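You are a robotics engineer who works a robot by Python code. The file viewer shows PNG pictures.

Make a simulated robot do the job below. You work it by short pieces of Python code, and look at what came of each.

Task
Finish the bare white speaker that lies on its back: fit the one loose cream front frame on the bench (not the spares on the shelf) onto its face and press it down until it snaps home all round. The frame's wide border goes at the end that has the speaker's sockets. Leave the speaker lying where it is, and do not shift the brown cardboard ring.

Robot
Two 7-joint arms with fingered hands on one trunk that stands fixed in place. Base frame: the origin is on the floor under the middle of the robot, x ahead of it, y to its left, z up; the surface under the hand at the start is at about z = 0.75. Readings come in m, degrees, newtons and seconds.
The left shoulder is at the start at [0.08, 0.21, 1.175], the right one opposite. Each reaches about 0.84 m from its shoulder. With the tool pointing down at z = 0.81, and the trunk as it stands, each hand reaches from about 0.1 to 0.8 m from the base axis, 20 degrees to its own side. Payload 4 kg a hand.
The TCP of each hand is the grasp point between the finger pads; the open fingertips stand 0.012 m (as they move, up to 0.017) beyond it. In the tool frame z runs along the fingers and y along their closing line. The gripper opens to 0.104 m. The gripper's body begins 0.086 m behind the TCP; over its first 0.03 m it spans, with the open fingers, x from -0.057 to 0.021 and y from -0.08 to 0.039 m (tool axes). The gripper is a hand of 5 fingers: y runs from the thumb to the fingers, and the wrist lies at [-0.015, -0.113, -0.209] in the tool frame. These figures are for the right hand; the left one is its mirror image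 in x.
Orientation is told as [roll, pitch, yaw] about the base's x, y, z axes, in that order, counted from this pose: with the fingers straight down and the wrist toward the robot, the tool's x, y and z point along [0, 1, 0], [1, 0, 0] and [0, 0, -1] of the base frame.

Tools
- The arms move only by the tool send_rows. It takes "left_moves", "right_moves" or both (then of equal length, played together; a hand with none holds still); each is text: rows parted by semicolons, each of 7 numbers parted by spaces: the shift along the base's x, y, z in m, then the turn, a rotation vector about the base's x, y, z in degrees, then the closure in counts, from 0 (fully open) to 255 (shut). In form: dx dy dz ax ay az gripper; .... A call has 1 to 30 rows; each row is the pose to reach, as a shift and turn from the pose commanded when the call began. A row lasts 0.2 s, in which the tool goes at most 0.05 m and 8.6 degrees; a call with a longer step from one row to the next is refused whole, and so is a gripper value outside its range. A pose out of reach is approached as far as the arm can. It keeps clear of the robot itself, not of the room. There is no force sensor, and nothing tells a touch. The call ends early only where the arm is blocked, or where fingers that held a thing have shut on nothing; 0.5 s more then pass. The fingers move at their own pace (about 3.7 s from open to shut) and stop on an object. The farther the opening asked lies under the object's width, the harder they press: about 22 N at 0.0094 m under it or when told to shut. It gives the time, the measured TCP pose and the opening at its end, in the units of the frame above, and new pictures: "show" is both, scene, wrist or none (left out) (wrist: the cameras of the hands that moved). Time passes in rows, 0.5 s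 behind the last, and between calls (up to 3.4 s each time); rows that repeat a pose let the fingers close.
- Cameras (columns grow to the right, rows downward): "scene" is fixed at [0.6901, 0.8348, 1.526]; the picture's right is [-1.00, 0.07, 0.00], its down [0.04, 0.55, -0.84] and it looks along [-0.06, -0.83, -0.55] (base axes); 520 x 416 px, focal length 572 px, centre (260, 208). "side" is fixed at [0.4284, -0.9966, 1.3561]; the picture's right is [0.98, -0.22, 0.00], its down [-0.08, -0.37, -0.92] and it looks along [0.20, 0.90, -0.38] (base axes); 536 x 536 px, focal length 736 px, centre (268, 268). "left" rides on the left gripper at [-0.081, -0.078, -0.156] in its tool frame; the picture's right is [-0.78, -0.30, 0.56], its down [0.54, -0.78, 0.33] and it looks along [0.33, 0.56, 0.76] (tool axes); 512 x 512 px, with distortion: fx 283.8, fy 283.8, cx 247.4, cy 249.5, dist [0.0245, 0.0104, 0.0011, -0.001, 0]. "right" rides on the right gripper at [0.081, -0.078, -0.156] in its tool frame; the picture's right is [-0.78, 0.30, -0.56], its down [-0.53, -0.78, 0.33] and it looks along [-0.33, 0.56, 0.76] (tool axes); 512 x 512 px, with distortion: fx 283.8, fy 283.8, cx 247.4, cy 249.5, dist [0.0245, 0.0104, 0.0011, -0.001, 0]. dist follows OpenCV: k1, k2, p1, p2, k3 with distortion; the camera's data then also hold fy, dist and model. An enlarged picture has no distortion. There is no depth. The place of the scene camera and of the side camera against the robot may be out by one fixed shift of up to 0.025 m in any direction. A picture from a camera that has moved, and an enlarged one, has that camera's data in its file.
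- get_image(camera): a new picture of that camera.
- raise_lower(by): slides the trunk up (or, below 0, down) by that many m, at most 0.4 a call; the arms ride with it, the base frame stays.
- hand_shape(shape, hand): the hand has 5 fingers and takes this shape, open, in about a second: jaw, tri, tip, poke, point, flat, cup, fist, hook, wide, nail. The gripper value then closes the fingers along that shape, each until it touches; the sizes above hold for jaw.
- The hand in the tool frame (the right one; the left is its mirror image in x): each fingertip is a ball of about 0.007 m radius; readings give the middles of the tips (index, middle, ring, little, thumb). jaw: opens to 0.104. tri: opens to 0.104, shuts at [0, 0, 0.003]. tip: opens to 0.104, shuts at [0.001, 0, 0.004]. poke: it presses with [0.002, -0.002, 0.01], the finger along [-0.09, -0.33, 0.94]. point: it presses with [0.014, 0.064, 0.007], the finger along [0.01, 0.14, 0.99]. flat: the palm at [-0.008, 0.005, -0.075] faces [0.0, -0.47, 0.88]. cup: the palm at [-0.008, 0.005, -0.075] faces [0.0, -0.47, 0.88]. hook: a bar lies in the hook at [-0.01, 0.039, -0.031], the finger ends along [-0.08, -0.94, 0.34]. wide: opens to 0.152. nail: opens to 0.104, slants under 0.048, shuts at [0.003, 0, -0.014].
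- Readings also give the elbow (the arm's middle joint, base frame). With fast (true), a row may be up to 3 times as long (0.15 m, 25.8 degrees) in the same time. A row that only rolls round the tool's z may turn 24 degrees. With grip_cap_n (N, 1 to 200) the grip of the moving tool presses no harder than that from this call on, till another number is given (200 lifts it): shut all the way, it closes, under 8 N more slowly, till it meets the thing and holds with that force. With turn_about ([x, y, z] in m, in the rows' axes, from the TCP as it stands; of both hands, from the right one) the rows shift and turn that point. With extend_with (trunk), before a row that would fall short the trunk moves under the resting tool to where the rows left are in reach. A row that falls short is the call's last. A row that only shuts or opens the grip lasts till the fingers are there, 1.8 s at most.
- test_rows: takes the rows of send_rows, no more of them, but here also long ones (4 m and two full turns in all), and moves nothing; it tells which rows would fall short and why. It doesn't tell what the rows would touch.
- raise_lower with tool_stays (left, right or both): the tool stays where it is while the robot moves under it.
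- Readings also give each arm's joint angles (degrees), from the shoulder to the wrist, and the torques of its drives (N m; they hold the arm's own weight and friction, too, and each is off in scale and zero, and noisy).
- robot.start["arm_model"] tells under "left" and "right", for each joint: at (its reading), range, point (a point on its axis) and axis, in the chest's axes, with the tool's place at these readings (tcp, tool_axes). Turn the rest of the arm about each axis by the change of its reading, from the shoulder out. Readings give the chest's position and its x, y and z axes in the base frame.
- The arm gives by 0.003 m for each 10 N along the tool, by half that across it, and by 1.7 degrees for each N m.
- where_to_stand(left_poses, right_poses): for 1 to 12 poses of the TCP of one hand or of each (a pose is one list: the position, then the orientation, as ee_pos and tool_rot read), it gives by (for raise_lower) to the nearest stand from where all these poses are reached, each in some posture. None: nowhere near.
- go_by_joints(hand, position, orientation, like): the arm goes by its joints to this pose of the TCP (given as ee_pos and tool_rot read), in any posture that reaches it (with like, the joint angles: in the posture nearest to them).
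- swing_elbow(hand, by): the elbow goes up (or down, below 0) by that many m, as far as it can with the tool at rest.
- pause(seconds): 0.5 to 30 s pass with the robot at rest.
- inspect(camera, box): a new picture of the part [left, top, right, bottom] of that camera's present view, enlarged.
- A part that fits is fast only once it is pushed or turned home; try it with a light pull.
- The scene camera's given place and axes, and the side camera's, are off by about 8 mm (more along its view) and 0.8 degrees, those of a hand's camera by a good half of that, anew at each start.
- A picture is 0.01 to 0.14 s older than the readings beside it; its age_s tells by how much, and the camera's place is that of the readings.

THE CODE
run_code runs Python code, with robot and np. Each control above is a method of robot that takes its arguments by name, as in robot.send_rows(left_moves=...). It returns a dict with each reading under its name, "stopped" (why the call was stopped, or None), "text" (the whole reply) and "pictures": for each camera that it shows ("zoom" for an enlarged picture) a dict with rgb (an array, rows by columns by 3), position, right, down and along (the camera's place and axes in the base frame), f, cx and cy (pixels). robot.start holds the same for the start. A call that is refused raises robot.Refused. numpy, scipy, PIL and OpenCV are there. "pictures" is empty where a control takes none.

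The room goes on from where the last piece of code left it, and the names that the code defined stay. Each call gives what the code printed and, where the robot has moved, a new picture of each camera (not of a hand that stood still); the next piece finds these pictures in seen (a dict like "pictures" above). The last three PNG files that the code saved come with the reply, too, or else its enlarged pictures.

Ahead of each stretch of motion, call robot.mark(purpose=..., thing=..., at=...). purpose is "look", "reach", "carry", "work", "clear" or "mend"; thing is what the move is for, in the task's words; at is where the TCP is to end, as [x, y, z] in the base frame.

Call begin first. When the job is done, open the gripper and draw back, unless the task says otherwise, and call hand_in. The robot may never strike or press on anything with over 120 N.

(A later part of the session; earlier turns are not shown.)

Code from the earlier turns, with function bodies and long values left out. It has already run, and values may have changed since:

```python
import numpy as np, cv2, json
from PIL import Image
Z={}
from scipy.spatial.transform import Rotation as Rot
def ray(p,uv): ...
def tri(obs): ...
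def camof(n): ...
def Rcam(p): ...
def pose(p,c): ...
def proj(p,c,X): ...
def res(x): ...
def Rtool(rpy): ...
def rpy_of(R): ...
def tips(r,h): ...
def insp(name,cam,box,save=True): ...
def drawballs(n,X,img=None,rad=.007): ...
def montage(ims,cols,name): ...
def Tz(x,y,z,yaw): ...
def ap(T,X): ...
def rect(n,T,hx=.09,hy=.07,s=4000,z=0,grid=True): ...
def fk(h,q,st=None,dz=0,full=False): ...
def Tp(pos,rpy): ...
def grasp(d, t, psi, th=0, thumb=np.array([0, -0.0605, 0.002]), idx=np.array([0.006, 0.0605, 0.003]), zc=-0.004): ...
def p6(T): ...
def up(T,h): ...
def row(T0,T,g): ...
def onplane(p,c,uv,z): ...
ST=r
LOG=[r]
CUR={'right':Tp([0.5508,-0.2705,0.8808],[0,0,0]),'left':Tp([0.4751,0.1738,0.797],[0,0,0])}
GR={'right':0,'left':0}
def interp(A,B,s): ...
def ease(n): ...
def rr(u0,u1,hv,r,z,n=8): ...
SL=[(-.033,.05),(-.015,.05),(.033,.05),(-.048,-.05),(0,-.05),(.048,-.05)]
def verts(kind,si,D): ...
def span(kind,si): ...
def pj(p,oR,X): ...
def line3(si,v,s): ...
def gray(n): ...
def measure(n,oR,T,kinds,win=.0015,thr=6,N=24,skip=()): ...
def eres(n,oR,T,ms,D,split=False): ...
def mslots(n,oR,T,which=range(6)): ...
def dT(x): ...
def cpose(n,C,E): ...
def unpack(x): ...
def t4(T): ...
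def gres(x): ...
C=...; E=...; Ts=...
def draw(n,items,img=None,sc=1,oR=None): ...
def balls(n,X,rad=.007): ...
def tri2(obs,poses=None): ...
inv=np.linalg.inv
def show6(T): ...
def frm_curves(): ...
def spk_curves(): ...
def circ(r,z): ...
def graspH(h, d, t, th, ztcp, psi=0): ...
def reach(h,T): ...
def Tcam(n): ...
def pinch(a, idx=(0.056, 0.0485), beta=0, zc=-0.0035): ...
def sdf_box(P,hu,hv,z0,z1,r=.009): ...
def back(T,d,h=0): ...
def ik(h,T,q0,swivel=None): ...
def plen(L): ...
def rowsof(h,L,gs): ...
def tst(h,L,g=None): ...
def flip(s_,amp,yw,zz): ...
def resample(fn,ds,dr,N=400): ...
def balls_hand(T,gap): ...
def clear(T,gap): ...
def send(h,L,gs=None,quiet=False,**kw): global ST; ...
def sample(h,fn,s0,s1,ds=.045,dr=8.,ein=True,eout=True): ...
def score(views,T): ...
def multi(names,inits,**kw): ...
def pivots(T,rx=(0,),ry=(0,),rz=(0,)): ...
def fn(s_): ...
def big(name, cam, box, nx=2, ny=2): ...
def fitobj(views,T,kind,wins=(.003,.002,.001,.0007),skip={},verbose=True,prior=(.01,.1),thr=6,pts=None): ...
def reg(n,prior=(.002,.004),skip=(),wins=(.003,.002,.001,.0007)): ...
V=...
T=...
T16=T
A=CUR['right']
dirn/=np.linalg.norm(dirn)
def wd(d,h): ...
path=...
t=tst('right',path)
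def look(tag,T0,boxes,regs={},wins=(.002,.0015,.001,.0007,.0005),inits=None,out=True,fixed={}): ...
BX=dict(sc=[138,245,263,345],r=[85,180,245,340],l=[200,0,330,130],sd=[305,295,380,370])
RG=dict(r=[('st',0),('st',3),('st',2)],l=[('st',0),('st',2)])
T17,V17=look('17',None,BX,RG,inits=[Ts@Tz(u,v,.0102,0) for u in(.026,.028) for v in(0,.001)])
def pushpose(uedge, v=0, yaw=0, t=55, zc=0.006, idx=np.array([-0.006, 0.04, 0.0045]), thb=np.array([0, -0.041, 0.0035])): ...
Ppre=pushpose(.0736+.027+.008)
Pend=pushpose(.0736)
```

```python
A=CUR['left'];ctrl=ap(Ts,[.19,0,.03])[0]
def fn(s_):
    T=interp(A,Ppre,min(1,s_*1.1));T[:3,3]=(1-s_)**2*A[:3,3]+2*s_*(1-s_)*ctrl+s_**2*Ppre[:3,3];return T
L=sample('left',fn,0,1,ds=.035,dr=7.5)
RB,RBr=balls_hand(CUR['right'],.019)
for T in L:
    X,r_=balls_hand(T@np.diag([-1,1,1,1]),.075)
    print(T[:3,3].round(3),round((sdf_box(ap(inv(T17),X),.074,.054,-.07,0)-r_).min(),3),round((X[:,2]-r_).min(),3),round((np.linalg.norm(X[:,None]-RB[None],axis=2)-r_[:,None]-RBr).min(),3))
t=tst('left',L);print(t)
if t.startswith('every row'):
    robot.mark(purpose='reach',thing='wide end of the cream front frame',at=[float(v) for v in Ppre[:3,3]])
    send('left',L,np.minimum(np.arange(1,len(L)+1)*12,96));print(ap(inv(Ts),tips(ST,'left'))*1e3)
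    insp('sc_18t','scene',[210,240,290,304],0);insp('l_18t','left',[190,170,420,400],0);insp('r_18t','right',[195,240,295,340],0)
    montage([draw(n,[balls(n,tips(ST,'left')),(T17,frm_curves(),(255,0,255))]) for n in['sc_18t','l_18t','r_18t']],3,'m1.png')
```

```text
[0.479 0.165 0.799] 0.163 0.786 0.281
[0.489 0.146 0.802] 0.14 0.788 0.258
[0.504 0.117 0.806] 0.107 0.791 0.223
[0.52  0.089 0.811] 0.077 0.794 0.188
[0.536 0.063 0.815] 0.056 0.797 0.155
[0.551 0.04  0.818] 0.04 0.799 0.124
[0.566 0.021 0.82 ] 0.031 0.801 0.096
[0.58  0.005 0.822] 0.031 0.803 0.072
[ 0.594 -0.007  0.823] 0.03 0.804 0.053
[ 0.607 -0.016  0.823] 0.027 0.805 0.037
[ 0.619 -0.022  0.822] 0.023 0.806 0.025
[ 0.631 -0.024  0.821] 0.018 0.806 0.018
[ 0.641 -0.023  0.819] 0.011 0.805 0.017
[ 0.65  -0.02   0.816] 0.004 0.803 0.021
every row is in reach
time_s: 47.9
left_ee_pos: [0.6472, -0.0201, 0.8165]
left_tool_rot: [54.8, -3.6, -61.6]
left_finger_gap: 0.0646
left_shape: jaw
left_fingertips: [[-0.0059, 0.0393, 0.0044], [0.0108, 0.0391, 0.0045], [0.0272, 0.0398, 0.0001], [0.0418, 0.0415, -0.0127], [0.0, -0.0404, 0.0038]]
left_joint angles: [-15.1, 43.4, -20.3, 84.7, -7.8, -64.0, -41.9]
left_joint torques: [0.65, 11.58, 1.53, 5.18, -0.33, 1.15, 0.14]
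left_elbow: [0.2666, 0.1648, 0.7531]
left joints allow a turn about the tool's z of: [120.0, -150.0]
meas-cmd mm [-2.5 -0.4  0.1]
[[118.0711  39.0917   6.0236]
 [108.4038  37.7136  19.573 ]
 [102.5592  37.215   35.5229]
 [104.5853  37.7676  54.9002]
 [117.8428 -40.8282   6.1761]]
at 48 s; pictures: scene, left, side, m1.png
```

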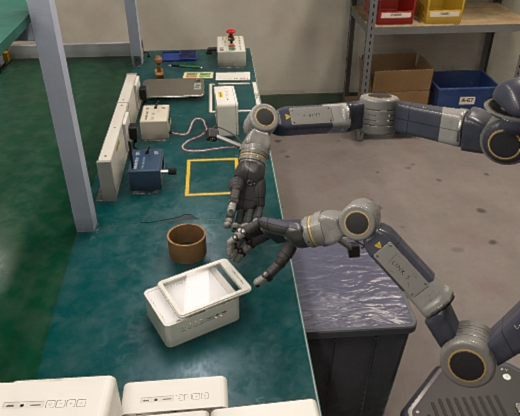

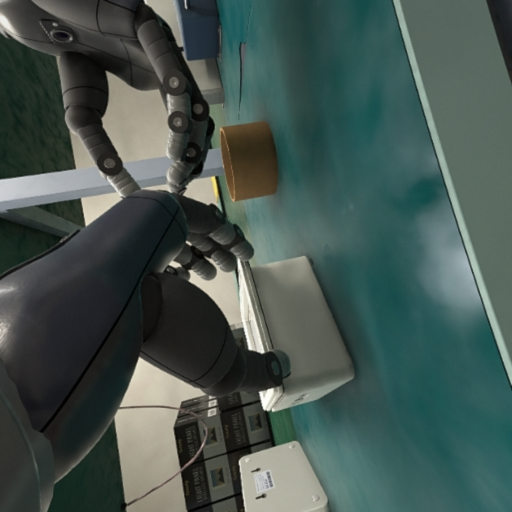

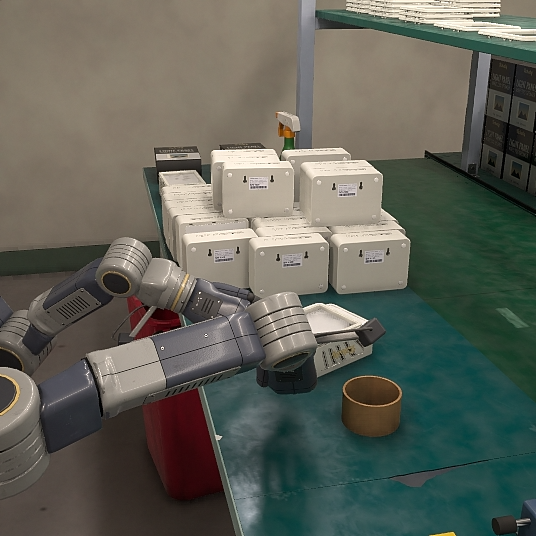

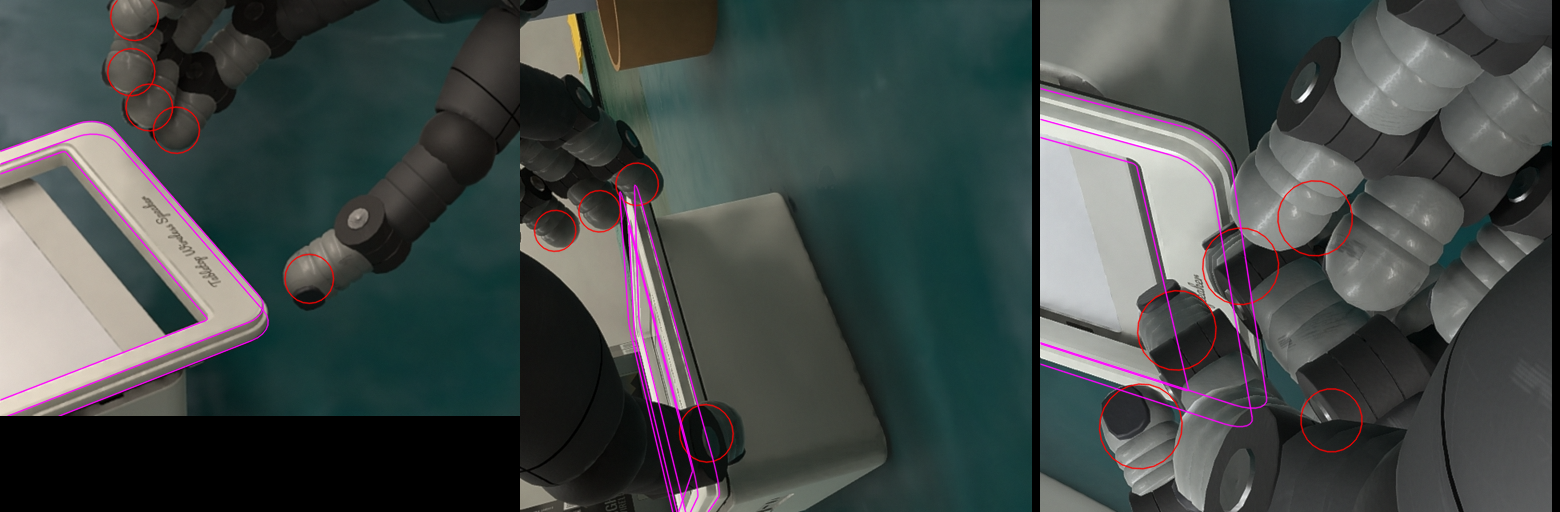

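```python
def shiftS(T,du=0,dv=0,dz=0,yaw=0,about=(0,0)):
    return Ts@Tz(du+about[0],dv+about[1],dz,yaw)@Tz(-about[0],-about[1],0,0)@inv(Ts)@T
A=CUR['left'];B=shiftS(A,-.029,-.0002,.0003)
robot.mark(purpose='work',thing='cream front frame: slide it onto its seat',at=[float(v) for v in Pend[:3,3]])
send('left',[interp(A,B,s_) for s_ in ease(10)]);print(ap(inv(Ts),tips(ST,'left'))*1e3)
BX=dict(sc=[138,245,263,345],r=[85,180,245,340],sd=[305,295,380,370])
T19,V19=look('19',None,BX,RG,inits=[Ts@Tz(u,v,.0102,y) for u in(.008,.0105) for v,y in((0,0),(.001,-1),(-.001,1))])
```

```text
time_s: 50.1
left_ee_pos: [0.6731, -0.0066, 0.8164]
left_tool_rot: [54.8, -3.6, -61.6]
left_finger_gap: 0.0646
left_shape: jaw
left_fingertips: [[-0.0059, 0.0393, 0.0044], [0.0108, 0.0391, 0.0045], [0.0272, 0.0398, 0.0001], [0.0418, 0.0415, -0.0127], [0.0, -0.0404, 0.0038]]
left_joint angles: [-13.1, 45.8, -19.3, 80.2, -4.7, -61.1, -44.5]
left_joint torques: [0.44, 12.04, 1.76, 4.83, -0.2, 1.25, 0.08]
left_elbow: [0.2768, 0.1691, 0.7624]
left joints allow a turn about the tool's z of: [110.0, -140.0]
meas-cmd mm [-2.5  0.  -0.3]
[[ 88.8689  38.5546   5.9236]
 [ 79.2015  37.1765  19.473 ]
 [ 73.3569  36.6779  35.4229]
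 [ 75.3831  37.2305  54.8002]
 [ 88.6406 -41.3653   6.0761]]
   r_19 [('st', 1, 21, -0.0), ('sb', 0, 22, 0.0), ('sb', 2, 24, 0.0)]
  reg r_19 [ 0.61  1.89  0.18  0.05  0.04 -0.01]
   sc_19 [('fo', 0, 23, -0.2), ('fo', 1, 23, 1.5), ('fo', 2, 24, 0.2), ('fo', 3, 24, 0.0), ('fi', 0, 23, 1.0), ('fi', 1, 23, -0.5), ('fi', 2, 24, 0.2), ('fi', 3, 4, 0.1)]
   r_19 [('fo', 2, 24, -0.4), ('fi', 0, 6, 0.0), ('fi', 2, 9, -0.8), ('fi', 3, 6, -2.0)]
   sd_19 [('fo', 1, 24, -0.0), ('fo', 2, 7, 0.9), ('fo', 3, 9, -0.7), ('fi', 1, 23, -2.0), ('fi', 2, 4, 1.8), ('fi', 3, 10, 0.2)]
inliers 189 rel speaker [ 7.28  1.92 10.19 -0.09  0.04  0.14]
[[-25.9  52.1  -0.1]
 [ -7.9  52.1  -0.1]
 [ 40.1  52.2  -0.1]
 [-40.6 -48.5   0.1]
 [  7.4 -48.3   0.1]
 [ 55.4 -48.2   0. ]]
at 50 s; pictures: scene, left, side, m1.png
```

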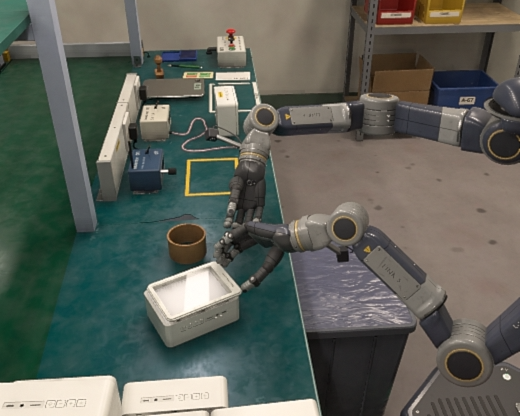

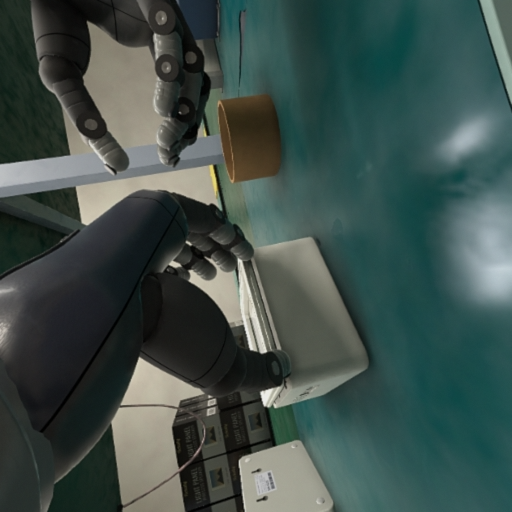

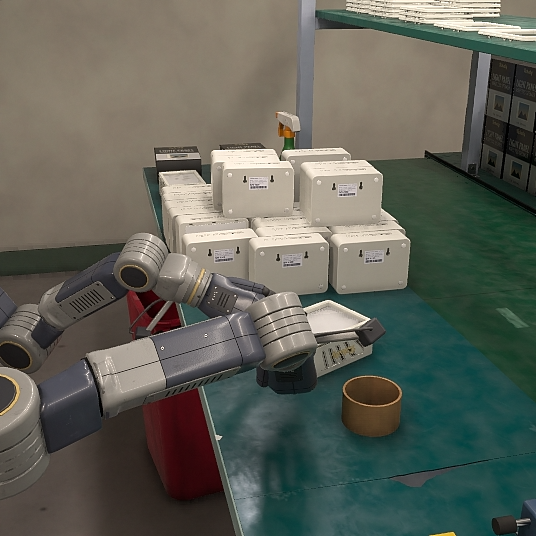

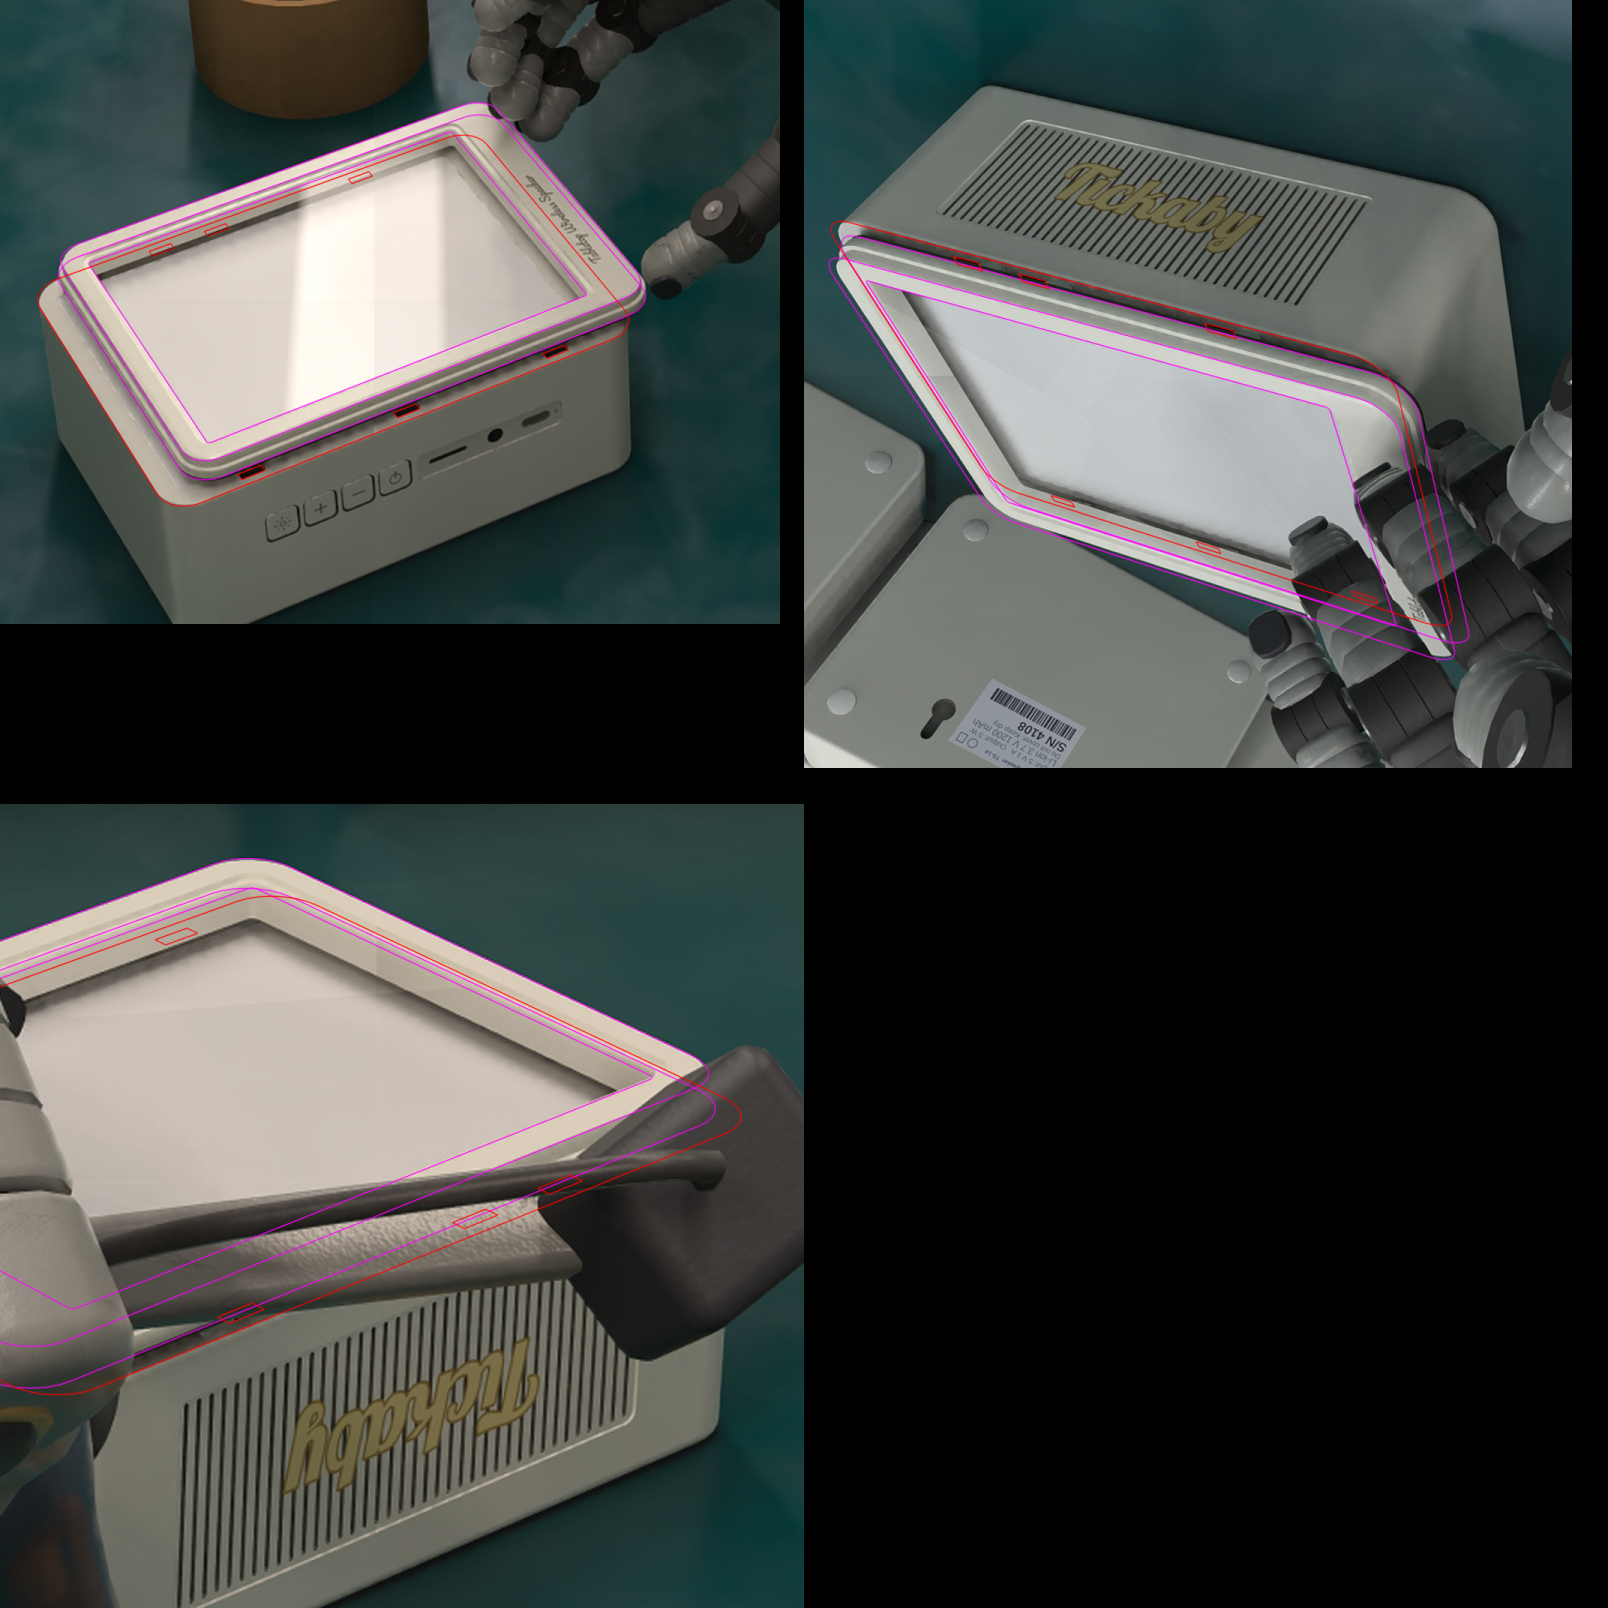

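```python
oR=cpose('r_19',C,E)
# register the parked right camera with the slots seen in the earlier picture
n='r_17';T=fitobj({n:V17[n]},Ts,'s',prior=(.001,.002),skip={n:[('st',0),('st',3),('st',2)]},wins=(.001,.0007),pts=[]);M=Ts@inv(T);FR=(ap(M,V17[n][0])[0],M[:3,:3]@V17[n][1])
V19['r_19']=FR
for names in (['sc_19','sd_19'],list(V19)):
    T=fitobj({n:V19[n] for n in names},T19,'f',wins=(.001,.0007,.0005),thr=5,verbose=len(names)==3);print(names,show6(inv(Ts)@T))
T19=T
insp('sc_19t','scene',[222,270,267,306],0);insp('sc_19i','scene',[202,245,247,281],0);insp('l_19t','left',[240,335,320,415],0);insp('l_19i','left',[205,215,285,295],0);insp('r_19z','right',[92,205,162,275],0);insp('r_19y','right',[160,225,230,295],0)
montage([Z[n]['rgb'] for n in['sc_19t','sc_19i','r_19z','l_19t','l_19i','r_19y']],3,'m1.png')
```

```text
r_17 [('st', 1, 24, 0.0), ('sb', 0, 22, 0.0), ('sb', 2, 24, -0.0)]
['sc_19', 'sd_19'] [ 7.28  1.84 10.25 -0.04  0.02  0.13]
   sc_19 [('fo', 0, 23, -0.7), ('fo', 1, 23, 1.4), ('fo', 2, 24, 0.5), ('fo', 3, 24, -0.4), ('fi', 0, 23, 0.5), ('fi', 1, 23, -0.5), ('fi', 2, 24, 0.2), ('fi', 3, 4, -0.4)]
   r_19 [('fo', 0, 4, 1.5), ('fo', 1, 24, -0.2), ('fo', 2, 24, 0.2), ('fo', 3, 17, -0.2), ('fi', 0, 6, -1.0), ('fi', 1, 23, -1.1), ('fi', 2, 10, 0.3), ('fi', 3, 18, 0.2)]
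   sd_19 [('fo', 1, 24, 1.8), ('fo', 2, 7, -3.2), ('fo', 3, 9, -3.4), ('fi', 1, 23, -0.1), ('fi', 2, 4, -2.1), ('fi', 3, 10, -2.8)]
['sc_19', 'r_19', 'sd_19'] [ 7.21  1.53 10.5  -0.03 -0.03  0.11]
at 50 s; pictures: m1.png
```

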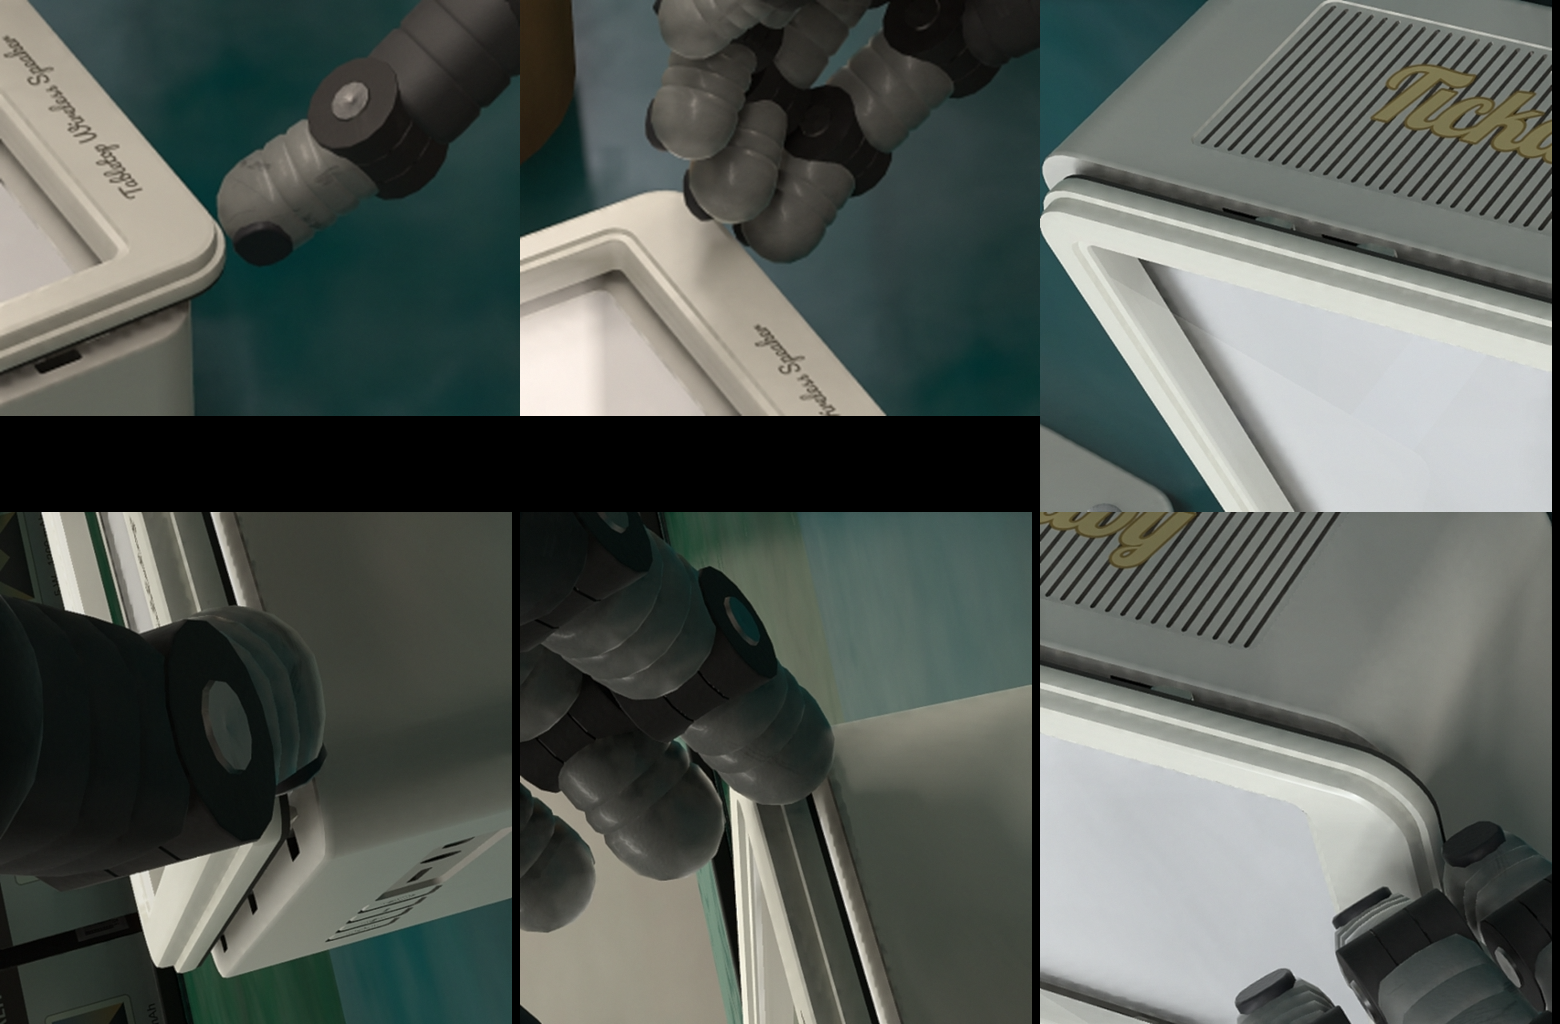

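```python
A=CUR['left'];B=shiftS(A,-.0042,-.0016,0)
path=[A]+[interp(A,B,s_) for s_ in ease(5)]
send('left',path,[116]*6);print(ap(inv(Ts),tips(ST,'left'))*1e3)
T20,V20=look('20',None,BX,fixed=dict(r=FR),inits=[Ts@Tz(u,v,.0102,y) for u in(.0025,.004) for v,y in((0,0),(.001,0),(.002,0))])
T=fitobj({n:V20[n] for n in ['sc_20','sd_20']},T20,'f',wins=(.001,.0007,.0005),thr=5,verbose=False);print('fixed cams',show6(inv(Ts)@T))
```

```text
time_s: 51.7
left_ee_pos: [0.6765, -0.0021, 0.816]
left_tool_rot: [54.8, -3.6, -61.6]
left_finger_gap: 0.0557
left_shape: jaw
left_fingertips: [[-0.0063, 0.0346, 0.004], [0.0105, 0.0348, 0.0039], [0.0269, 0.0356, -0.0004], [0.043, 0.0381, -0.0122], [-0.0007, -0.0358, 0.0036]]
left_joint angles: [-12.7, 46.1, -19.2, 79.7, -4.3, -60.7, -45.0]
left_joint torques: [0.49, 12.01, 1.95, 5.11, -0.26, 1.17, 0.12]
left_elbow: [0.2779, 0.1687, 0.7665]
left joints allow a turn about the tool's z of: [110.0, -140.0]
meas-cmd mm [-2.2  1.2 -0.7]
[[ 84.5336  31.3791   5.1324]
 [ 74.959   30.3911  18.9035]
 [ 69.0293  29.9932  34.8022]
 [ 69.3491  31.2466  54.8777]
 [ 84.0025 -39.2414   5.5091]]
   sc_20 [('fo', 0, 22, -1.2), ('fo', 1, 24, 1.4), ('fo', 2, 24, 0.2), ('fo', 3, 24, -0.5), ('fi', 0, 23, -0.0), ('fi', 1, 22, -0.9), ('fi', 2, 24, 0.2), ('fi', 3, 4, -0.7)]
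   r_20 [('fo', 0, 8, 1.5), ('fo', 1, 24, -0.7), ('fo', 2, 24, 0.4), ('fo', 3, 18, 0.0), ('fi', 0, 6, 0.6), ('fi', 1, 23, -1.6), ('fi', 2, 11, 0.5), ('fi', 3, 19, 0.4)]
   sd_20 [('fo', 1, 24, 2.3), ('fo', 2, 6, -2.6), ('fo', 3, 10, -3.2), ('fi', 1, 23, 0.3), ('fi', 2, 4, -1.8), ('fi', 3, 11, -2.6)]
inliers 231 rel speaker [ 1.74  1.99 10.47 -0.02 -0.02 -0.78]
[[-30.6  52.7   0.2]
 [-12.6  52.4   0.3]
 [ 35.4  51.8   0.3]
 [-46.9 -47.6   0.3]
 [  1.1 -48.3   0.3]
 [ 49.1 -48.9   0.3]]
fixed cams [ 1.72  2.26 10.26 -0.05 -0.07 -0.79]
at 52 s; pictures: scene, left, side, m1.png
```

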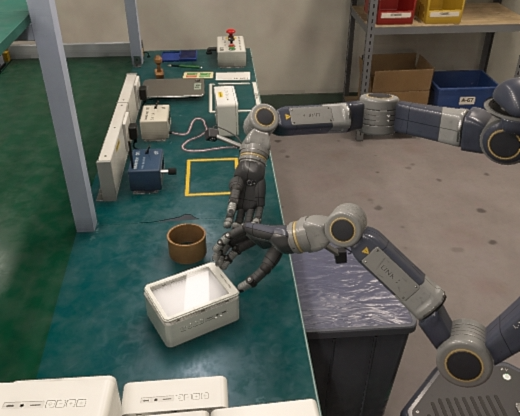

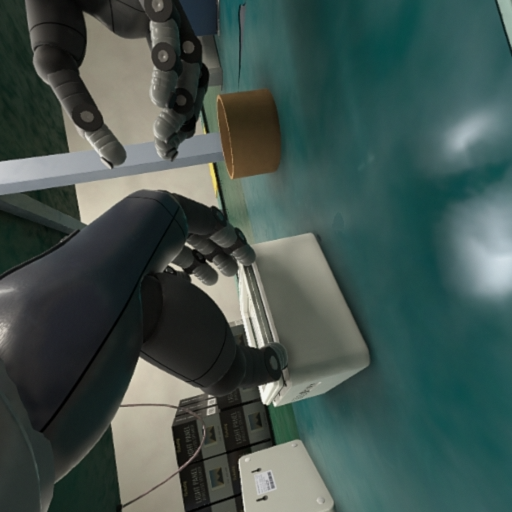

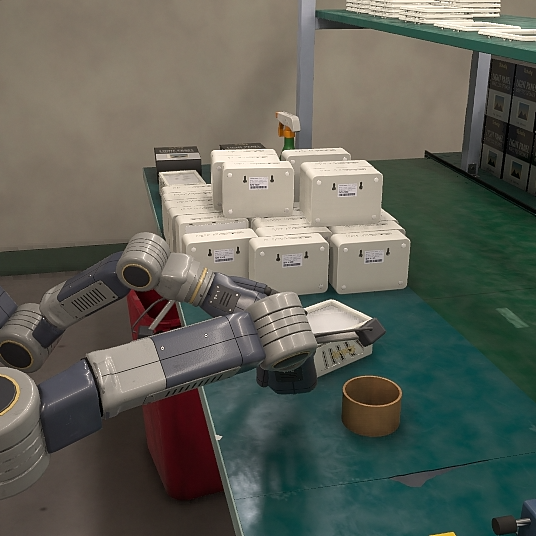

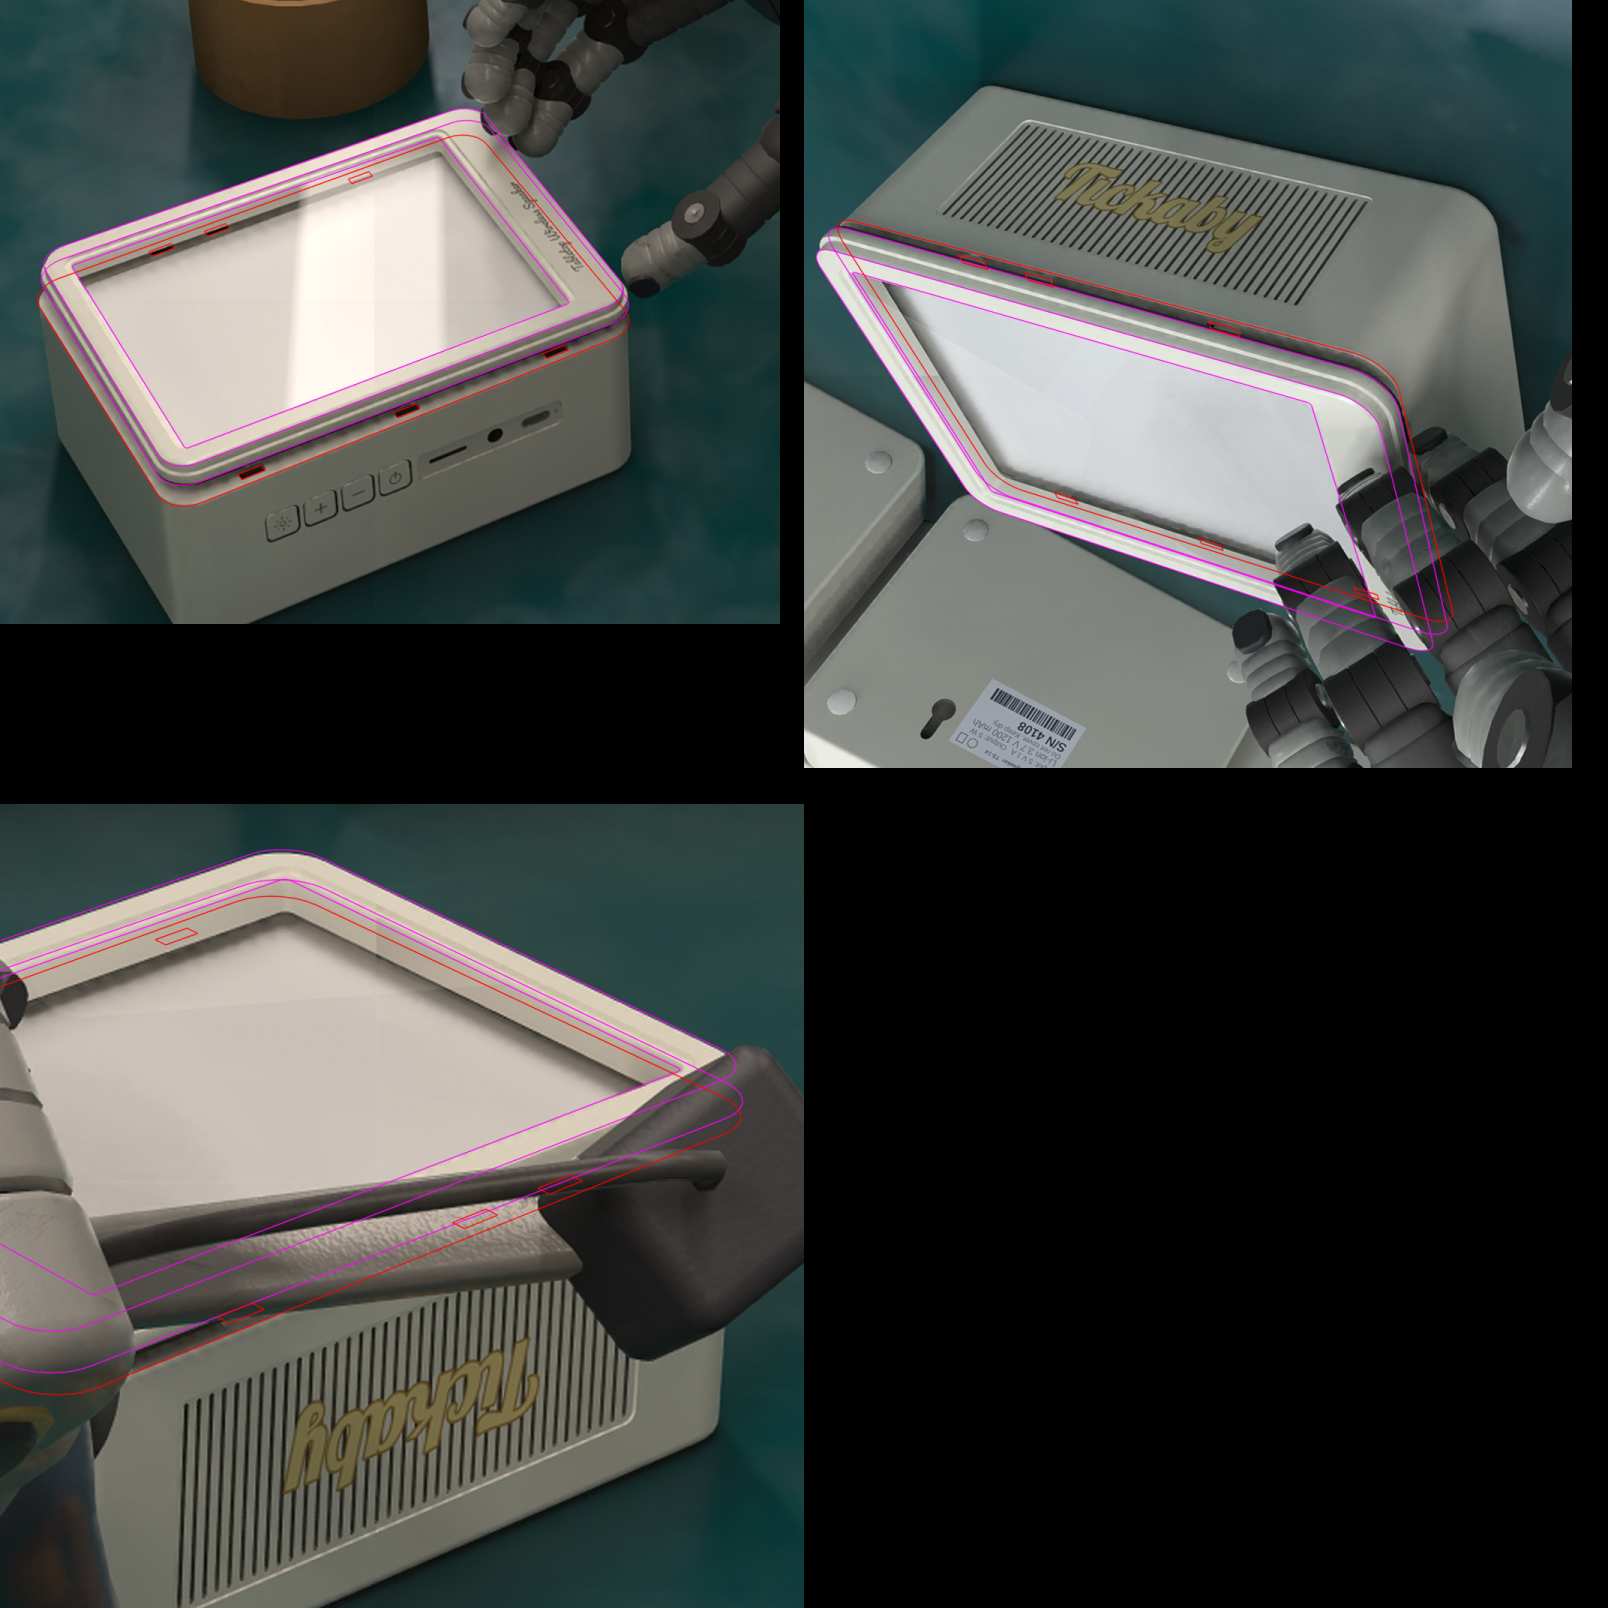

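```python
A=CUR['left'];B=shiftS(A,-.0011,-.0005,0,yaw=1.3,about=(.077,-.004))
print((ap(inv(Ts)@B@inv(A),tips(ST,'left'))-ap(inv(Ts),tips(ST,'left')))[[0,4]]*1e3)
send('left',[interp(A,B,s_) for s_ in ease(3)]);print(ap(inv(Ts),tips(ST,'left'))*1e3)
T21,V21=look('21',None,BX,fixed=dict(r=FR),inits=[Ts@Tz(u,v,.0102,y) for u in(0,.001) for v,y in((.001,0),(.002,0),(.002,-.6))])
T=fitobj({n:V21[n] for n in ['sc_21','sd_21']},T21,'f',wins=(.001,.0007,.0005),thr=5,verbose=False);print('fixed cams',show6(inv(Ts)@T))
```

```text
[[-1.9046 -0.3382  0.    ]
 [-0.3023 -0.3321  0.    ]]
time_s: 52.8
left_ee_pos: [0.6785, -0.0021, 0.8169]
left_tool_rot: [54.8, -3.5, -60.3]
left_finger_gap: 0.0557
left_shape: jaw
left_fingertips: [[-0.0063, 0.0346, 0.004], [0.0105, 0.0348, 0.0039], [0.0269, 0.0356, -0.0004], [0.043, 0.0381, -0.0122], [-0.0007, -0.0358, 0.0036]]
left_joint angles: [-13.2, 46.5, -19.1, 79.0, -5.8, -61.1, -43.6]
left_joint torques: [0.67, 11.75, 1.86, 5.17, -0.2, 1.1, 0.13]
left_elbow: [0.282, 0.1716, 0.765]
left joints allow a turn about the tool's z of: [110.0, -140.0]
meas-cmd mm [-1.   0.4  0.2]
[[ 81.9502  32.2341   5.9714]
 [ 72.3992  31.0532  19.7435]
 [ 66.4784  30.5485  35.6426]
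 [ 66.7678  31.8438  55.7159]
 [ 83.0214 -38.3795   6.4712]]
   sc_21 [('fo', 0, 22, -1.2), ('fo', 1, 24, 1.3), ('fo', 2, 24, 0.2), ('fo', 3, 24, -0.8), ('fi', 0, 21, -0.0), ('fi', 1, 22, -0.9), ('fi', 2, 24, 0.1)]
   r_21 [('fo', 0, 8, 0.9), ('fo', 1, 24, -0.9), ('fo', 2, 24, 0.4), ('fo', 3, 18, 0.1), ('fi', 0, 6, 1.1), ('fi', 1, 23, -1.6), ('fi', 2, 7, 0.6), ('fi', 3, 18, 0.5)]
   sd_21 [('fo', 1, 24, 2.7), ('fo', 2, 5, -3.6), ('fo', 3, 10, -3.4), ('fi', 1, 23, 0.7), ('fi', 2, 4, -1.7), ('fi', 3, 11, -3.0)]
inliers 219 rel speaker [-1.02  1.89 10.52 -0.01 -0.05 -0.25]
[[-33.8  52.3   0.3]
 [-15.8  52.2   0.3]
 [ 32.2  52.    0.3]
 [-49.2 -48.1   0.3]
 [ -1.2 -48.4   0.3]
 [ 46.8 -48.6   0.4]]
fixed cams [-1.03  2.25 10.25 -0.08 -0.07 -0.27]
at 53 s; pictures: scene, side, m1.png
```

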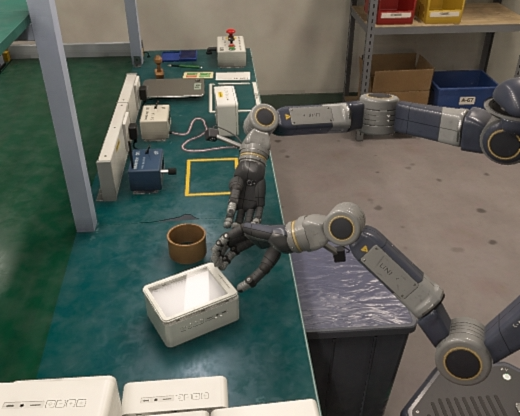

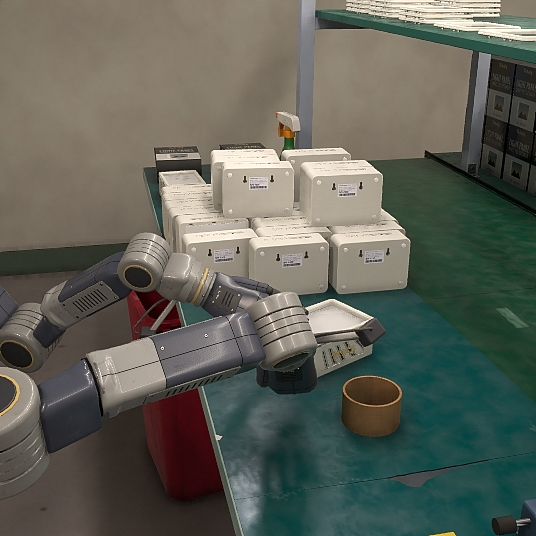

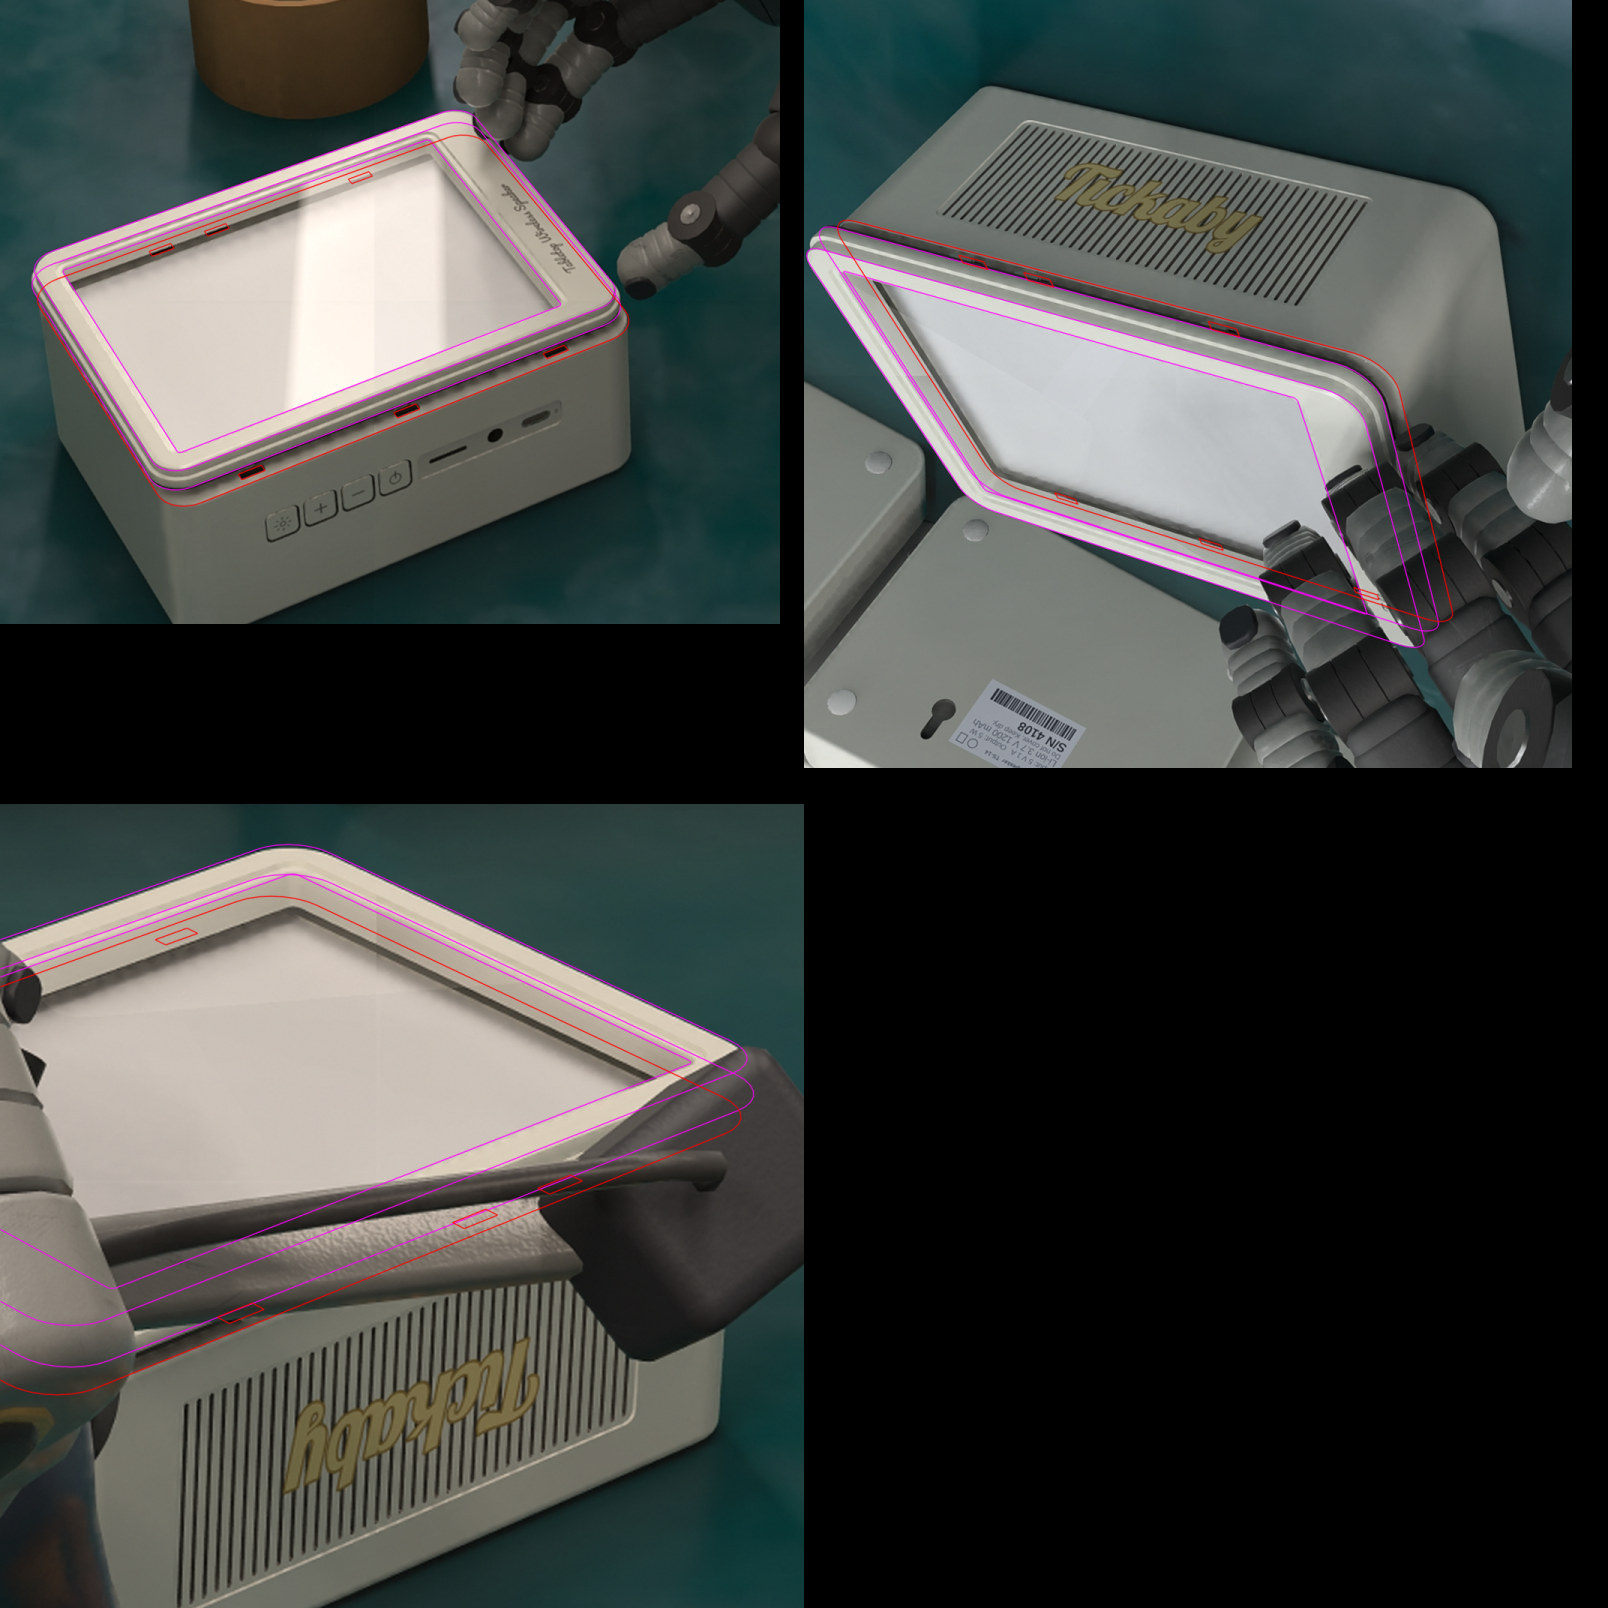

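```python
PK=np.array([-.002,-.002,.01]);PD=np.array([.09,-.33,.94]);PD/=np.linalg.norm(PD)
def pokepose(u,v,z,head=-8,lean=2):
    R=Rtool([0,0,0]);R=Rot.align_vectors([[0,0,-1]],[R@PD])[0].as_matrix()@R
    R=Rot.from_euler('z',head,degrees=True).as_matrix()@Rot.from_euler('y',-lean,degrees=True).as_matrix()@R
    T=np.eye(4);T[:3,:3]=R;T[:3,3]=ap(Ts,[u,v,z])[0]-R@PK;return T
for u,v in SL+[(-.068,.049),(-.068,-.049)]: print(u,v,[reach('left',pokepose(u,v,.02,-12,l)) for l in(0,4,8,12)])
A=CUR['left'];B=pokepose(.02,.03,.055,-12,4);ctrl=A[:3,3]+Ts[:3,:3]@np.array([.022,0,.045])
def fn(s_):
    T=interp(A,B,s_**1.5);T[:3,3]=(1-s_)**2*A[:3,3]+2*s_*(1-s_)*ctrl+s_**2*B[:3,3];return T
L=sample('left',fn,0,1,ds=.016,dr=7.5)
for T in L:
    X,r_=balls_hand(T@np.diag([-1,1,1,1]),.056)
    print(T[:3,3].round(3),round((sdf_box(ap(inv(T21),X),.074,.054,-.07,0)-r_).min(),4),round((np.linalg.norm(X[:,None]-RB[None],axis=2)-r_[:,None]-RBr).min(),3))
t=tst('left',L+[pokepose(u,v,.01,-12,4) for u,v in SL]);print(t)
if t.startswith('every row'):
    robot.mark(purpose='reach',thing='long border of the cream front frame',at=[float(v) for v in pokepose(-.005,.049,.0102,-12,4)[:3,3]])
    send('left',L,quiet=True)
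    ST=robot.hand_shape(shape='poke',hand='left');LOG.append(ST);GR['left']=0
    print('\n'.join(l for l in ST['text'].split('\n') if l.startswith('left')))
    print(ap(inv(Ts),tips(ST,'left'))*1e3)
    insp('r_22a','right',[115,222,145,252],0);insp('r_22b','right',[158,235,188,265],0)
    montage([np.clip(Z[n]['rgb']*1.6,0,255).astype(np.uint8) for n in['r_22a','r_22b']],2,'m1.png')
```

```text
-0.033 0.05 [0.5773, 0.566, 0.556, 0.5472]
-0.015 0.05 [0.5637, 0.5524, 0.5424, 0.5337]
0.033 0.05 [0.5287, 0.5174, 0.5075, 0.4989]
-0.048 -0.05 [0.5312, 0.52, 0.51, 0.5015]
0 -0.05 [0.4907, 0.4794, 0.4694, 0.4608]
0.048 -0.05 [0.4516, 0.4402, 0.4303, 0.4217]
-0.068 0.049 [0.6039, 0.5925, 0.5825, 0.5737]
-0.068 -0.049 [0.549, 0.5378, 0.5278, 0.5193]
[ 0.678 -0.003  0.821] 0.0016 0.035
[ 0.676 -0.005  0.83 ] 0.0077 0.038
[ 0.678 -0.006  0.841] 0.0144 0.043
[ 0.682 -0.007  0.848] 0.0174 0.044
[ 0.689 -0.007  0.854] 0.0189 0.05
[ 0.696 -0.006  0.858] 0.02 0.059
[ 0.705 -0.005  0.862] 0.0214 0.07
[ 0.715 -0.004  0.865] 0.0233 0.083
[ 0.726 -0.003  0.867] 0.0252 0.097
[ 0.737 -0.001  0.869] 0.027 0.112
[ 0.745 -0.     0.87 ] 0.0281 0.112
[0.749 0.    0.87 ] 0.0286 0.112
every row is in reach
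left_ee_pos: [0.7479, 0.0002, 0.8689]
left_tool_rot: [-5.4, -23.1, -11.2]
left_finger_gap: 0.0
left_shape: poke
left_fingertips: [[-0.0022, 0.0042, 0.0038], [0.0089, -0.0031, -0.0414], [0.0246, -0.007, -0.0486], [0.038, -0.0088, -0.0562], [-0.0099, -0.0003, -0.0384]]
left_joint angles: [-18.2, 65.1, 4.8, 57.1, -2.5, -61.6, 3.2]
left_joint torques: [0.28, 15.01, 0.15, 5.05, 0.13, 1.23, 0.01]
left_elbow: [0.3292, 0.1265, 0.8406]
[[ 17.798   31.3957  61.6574]
 [ 27.4074   4.6384  99.2239]
 [ 22.0463 -11.826  102.928 ]
 [ 16.7237 -25.4747 108.0215]
 [ 36.6031  21.5416  99.2026]]
at 57 s; pictures: scene, left, side, m1.png
```

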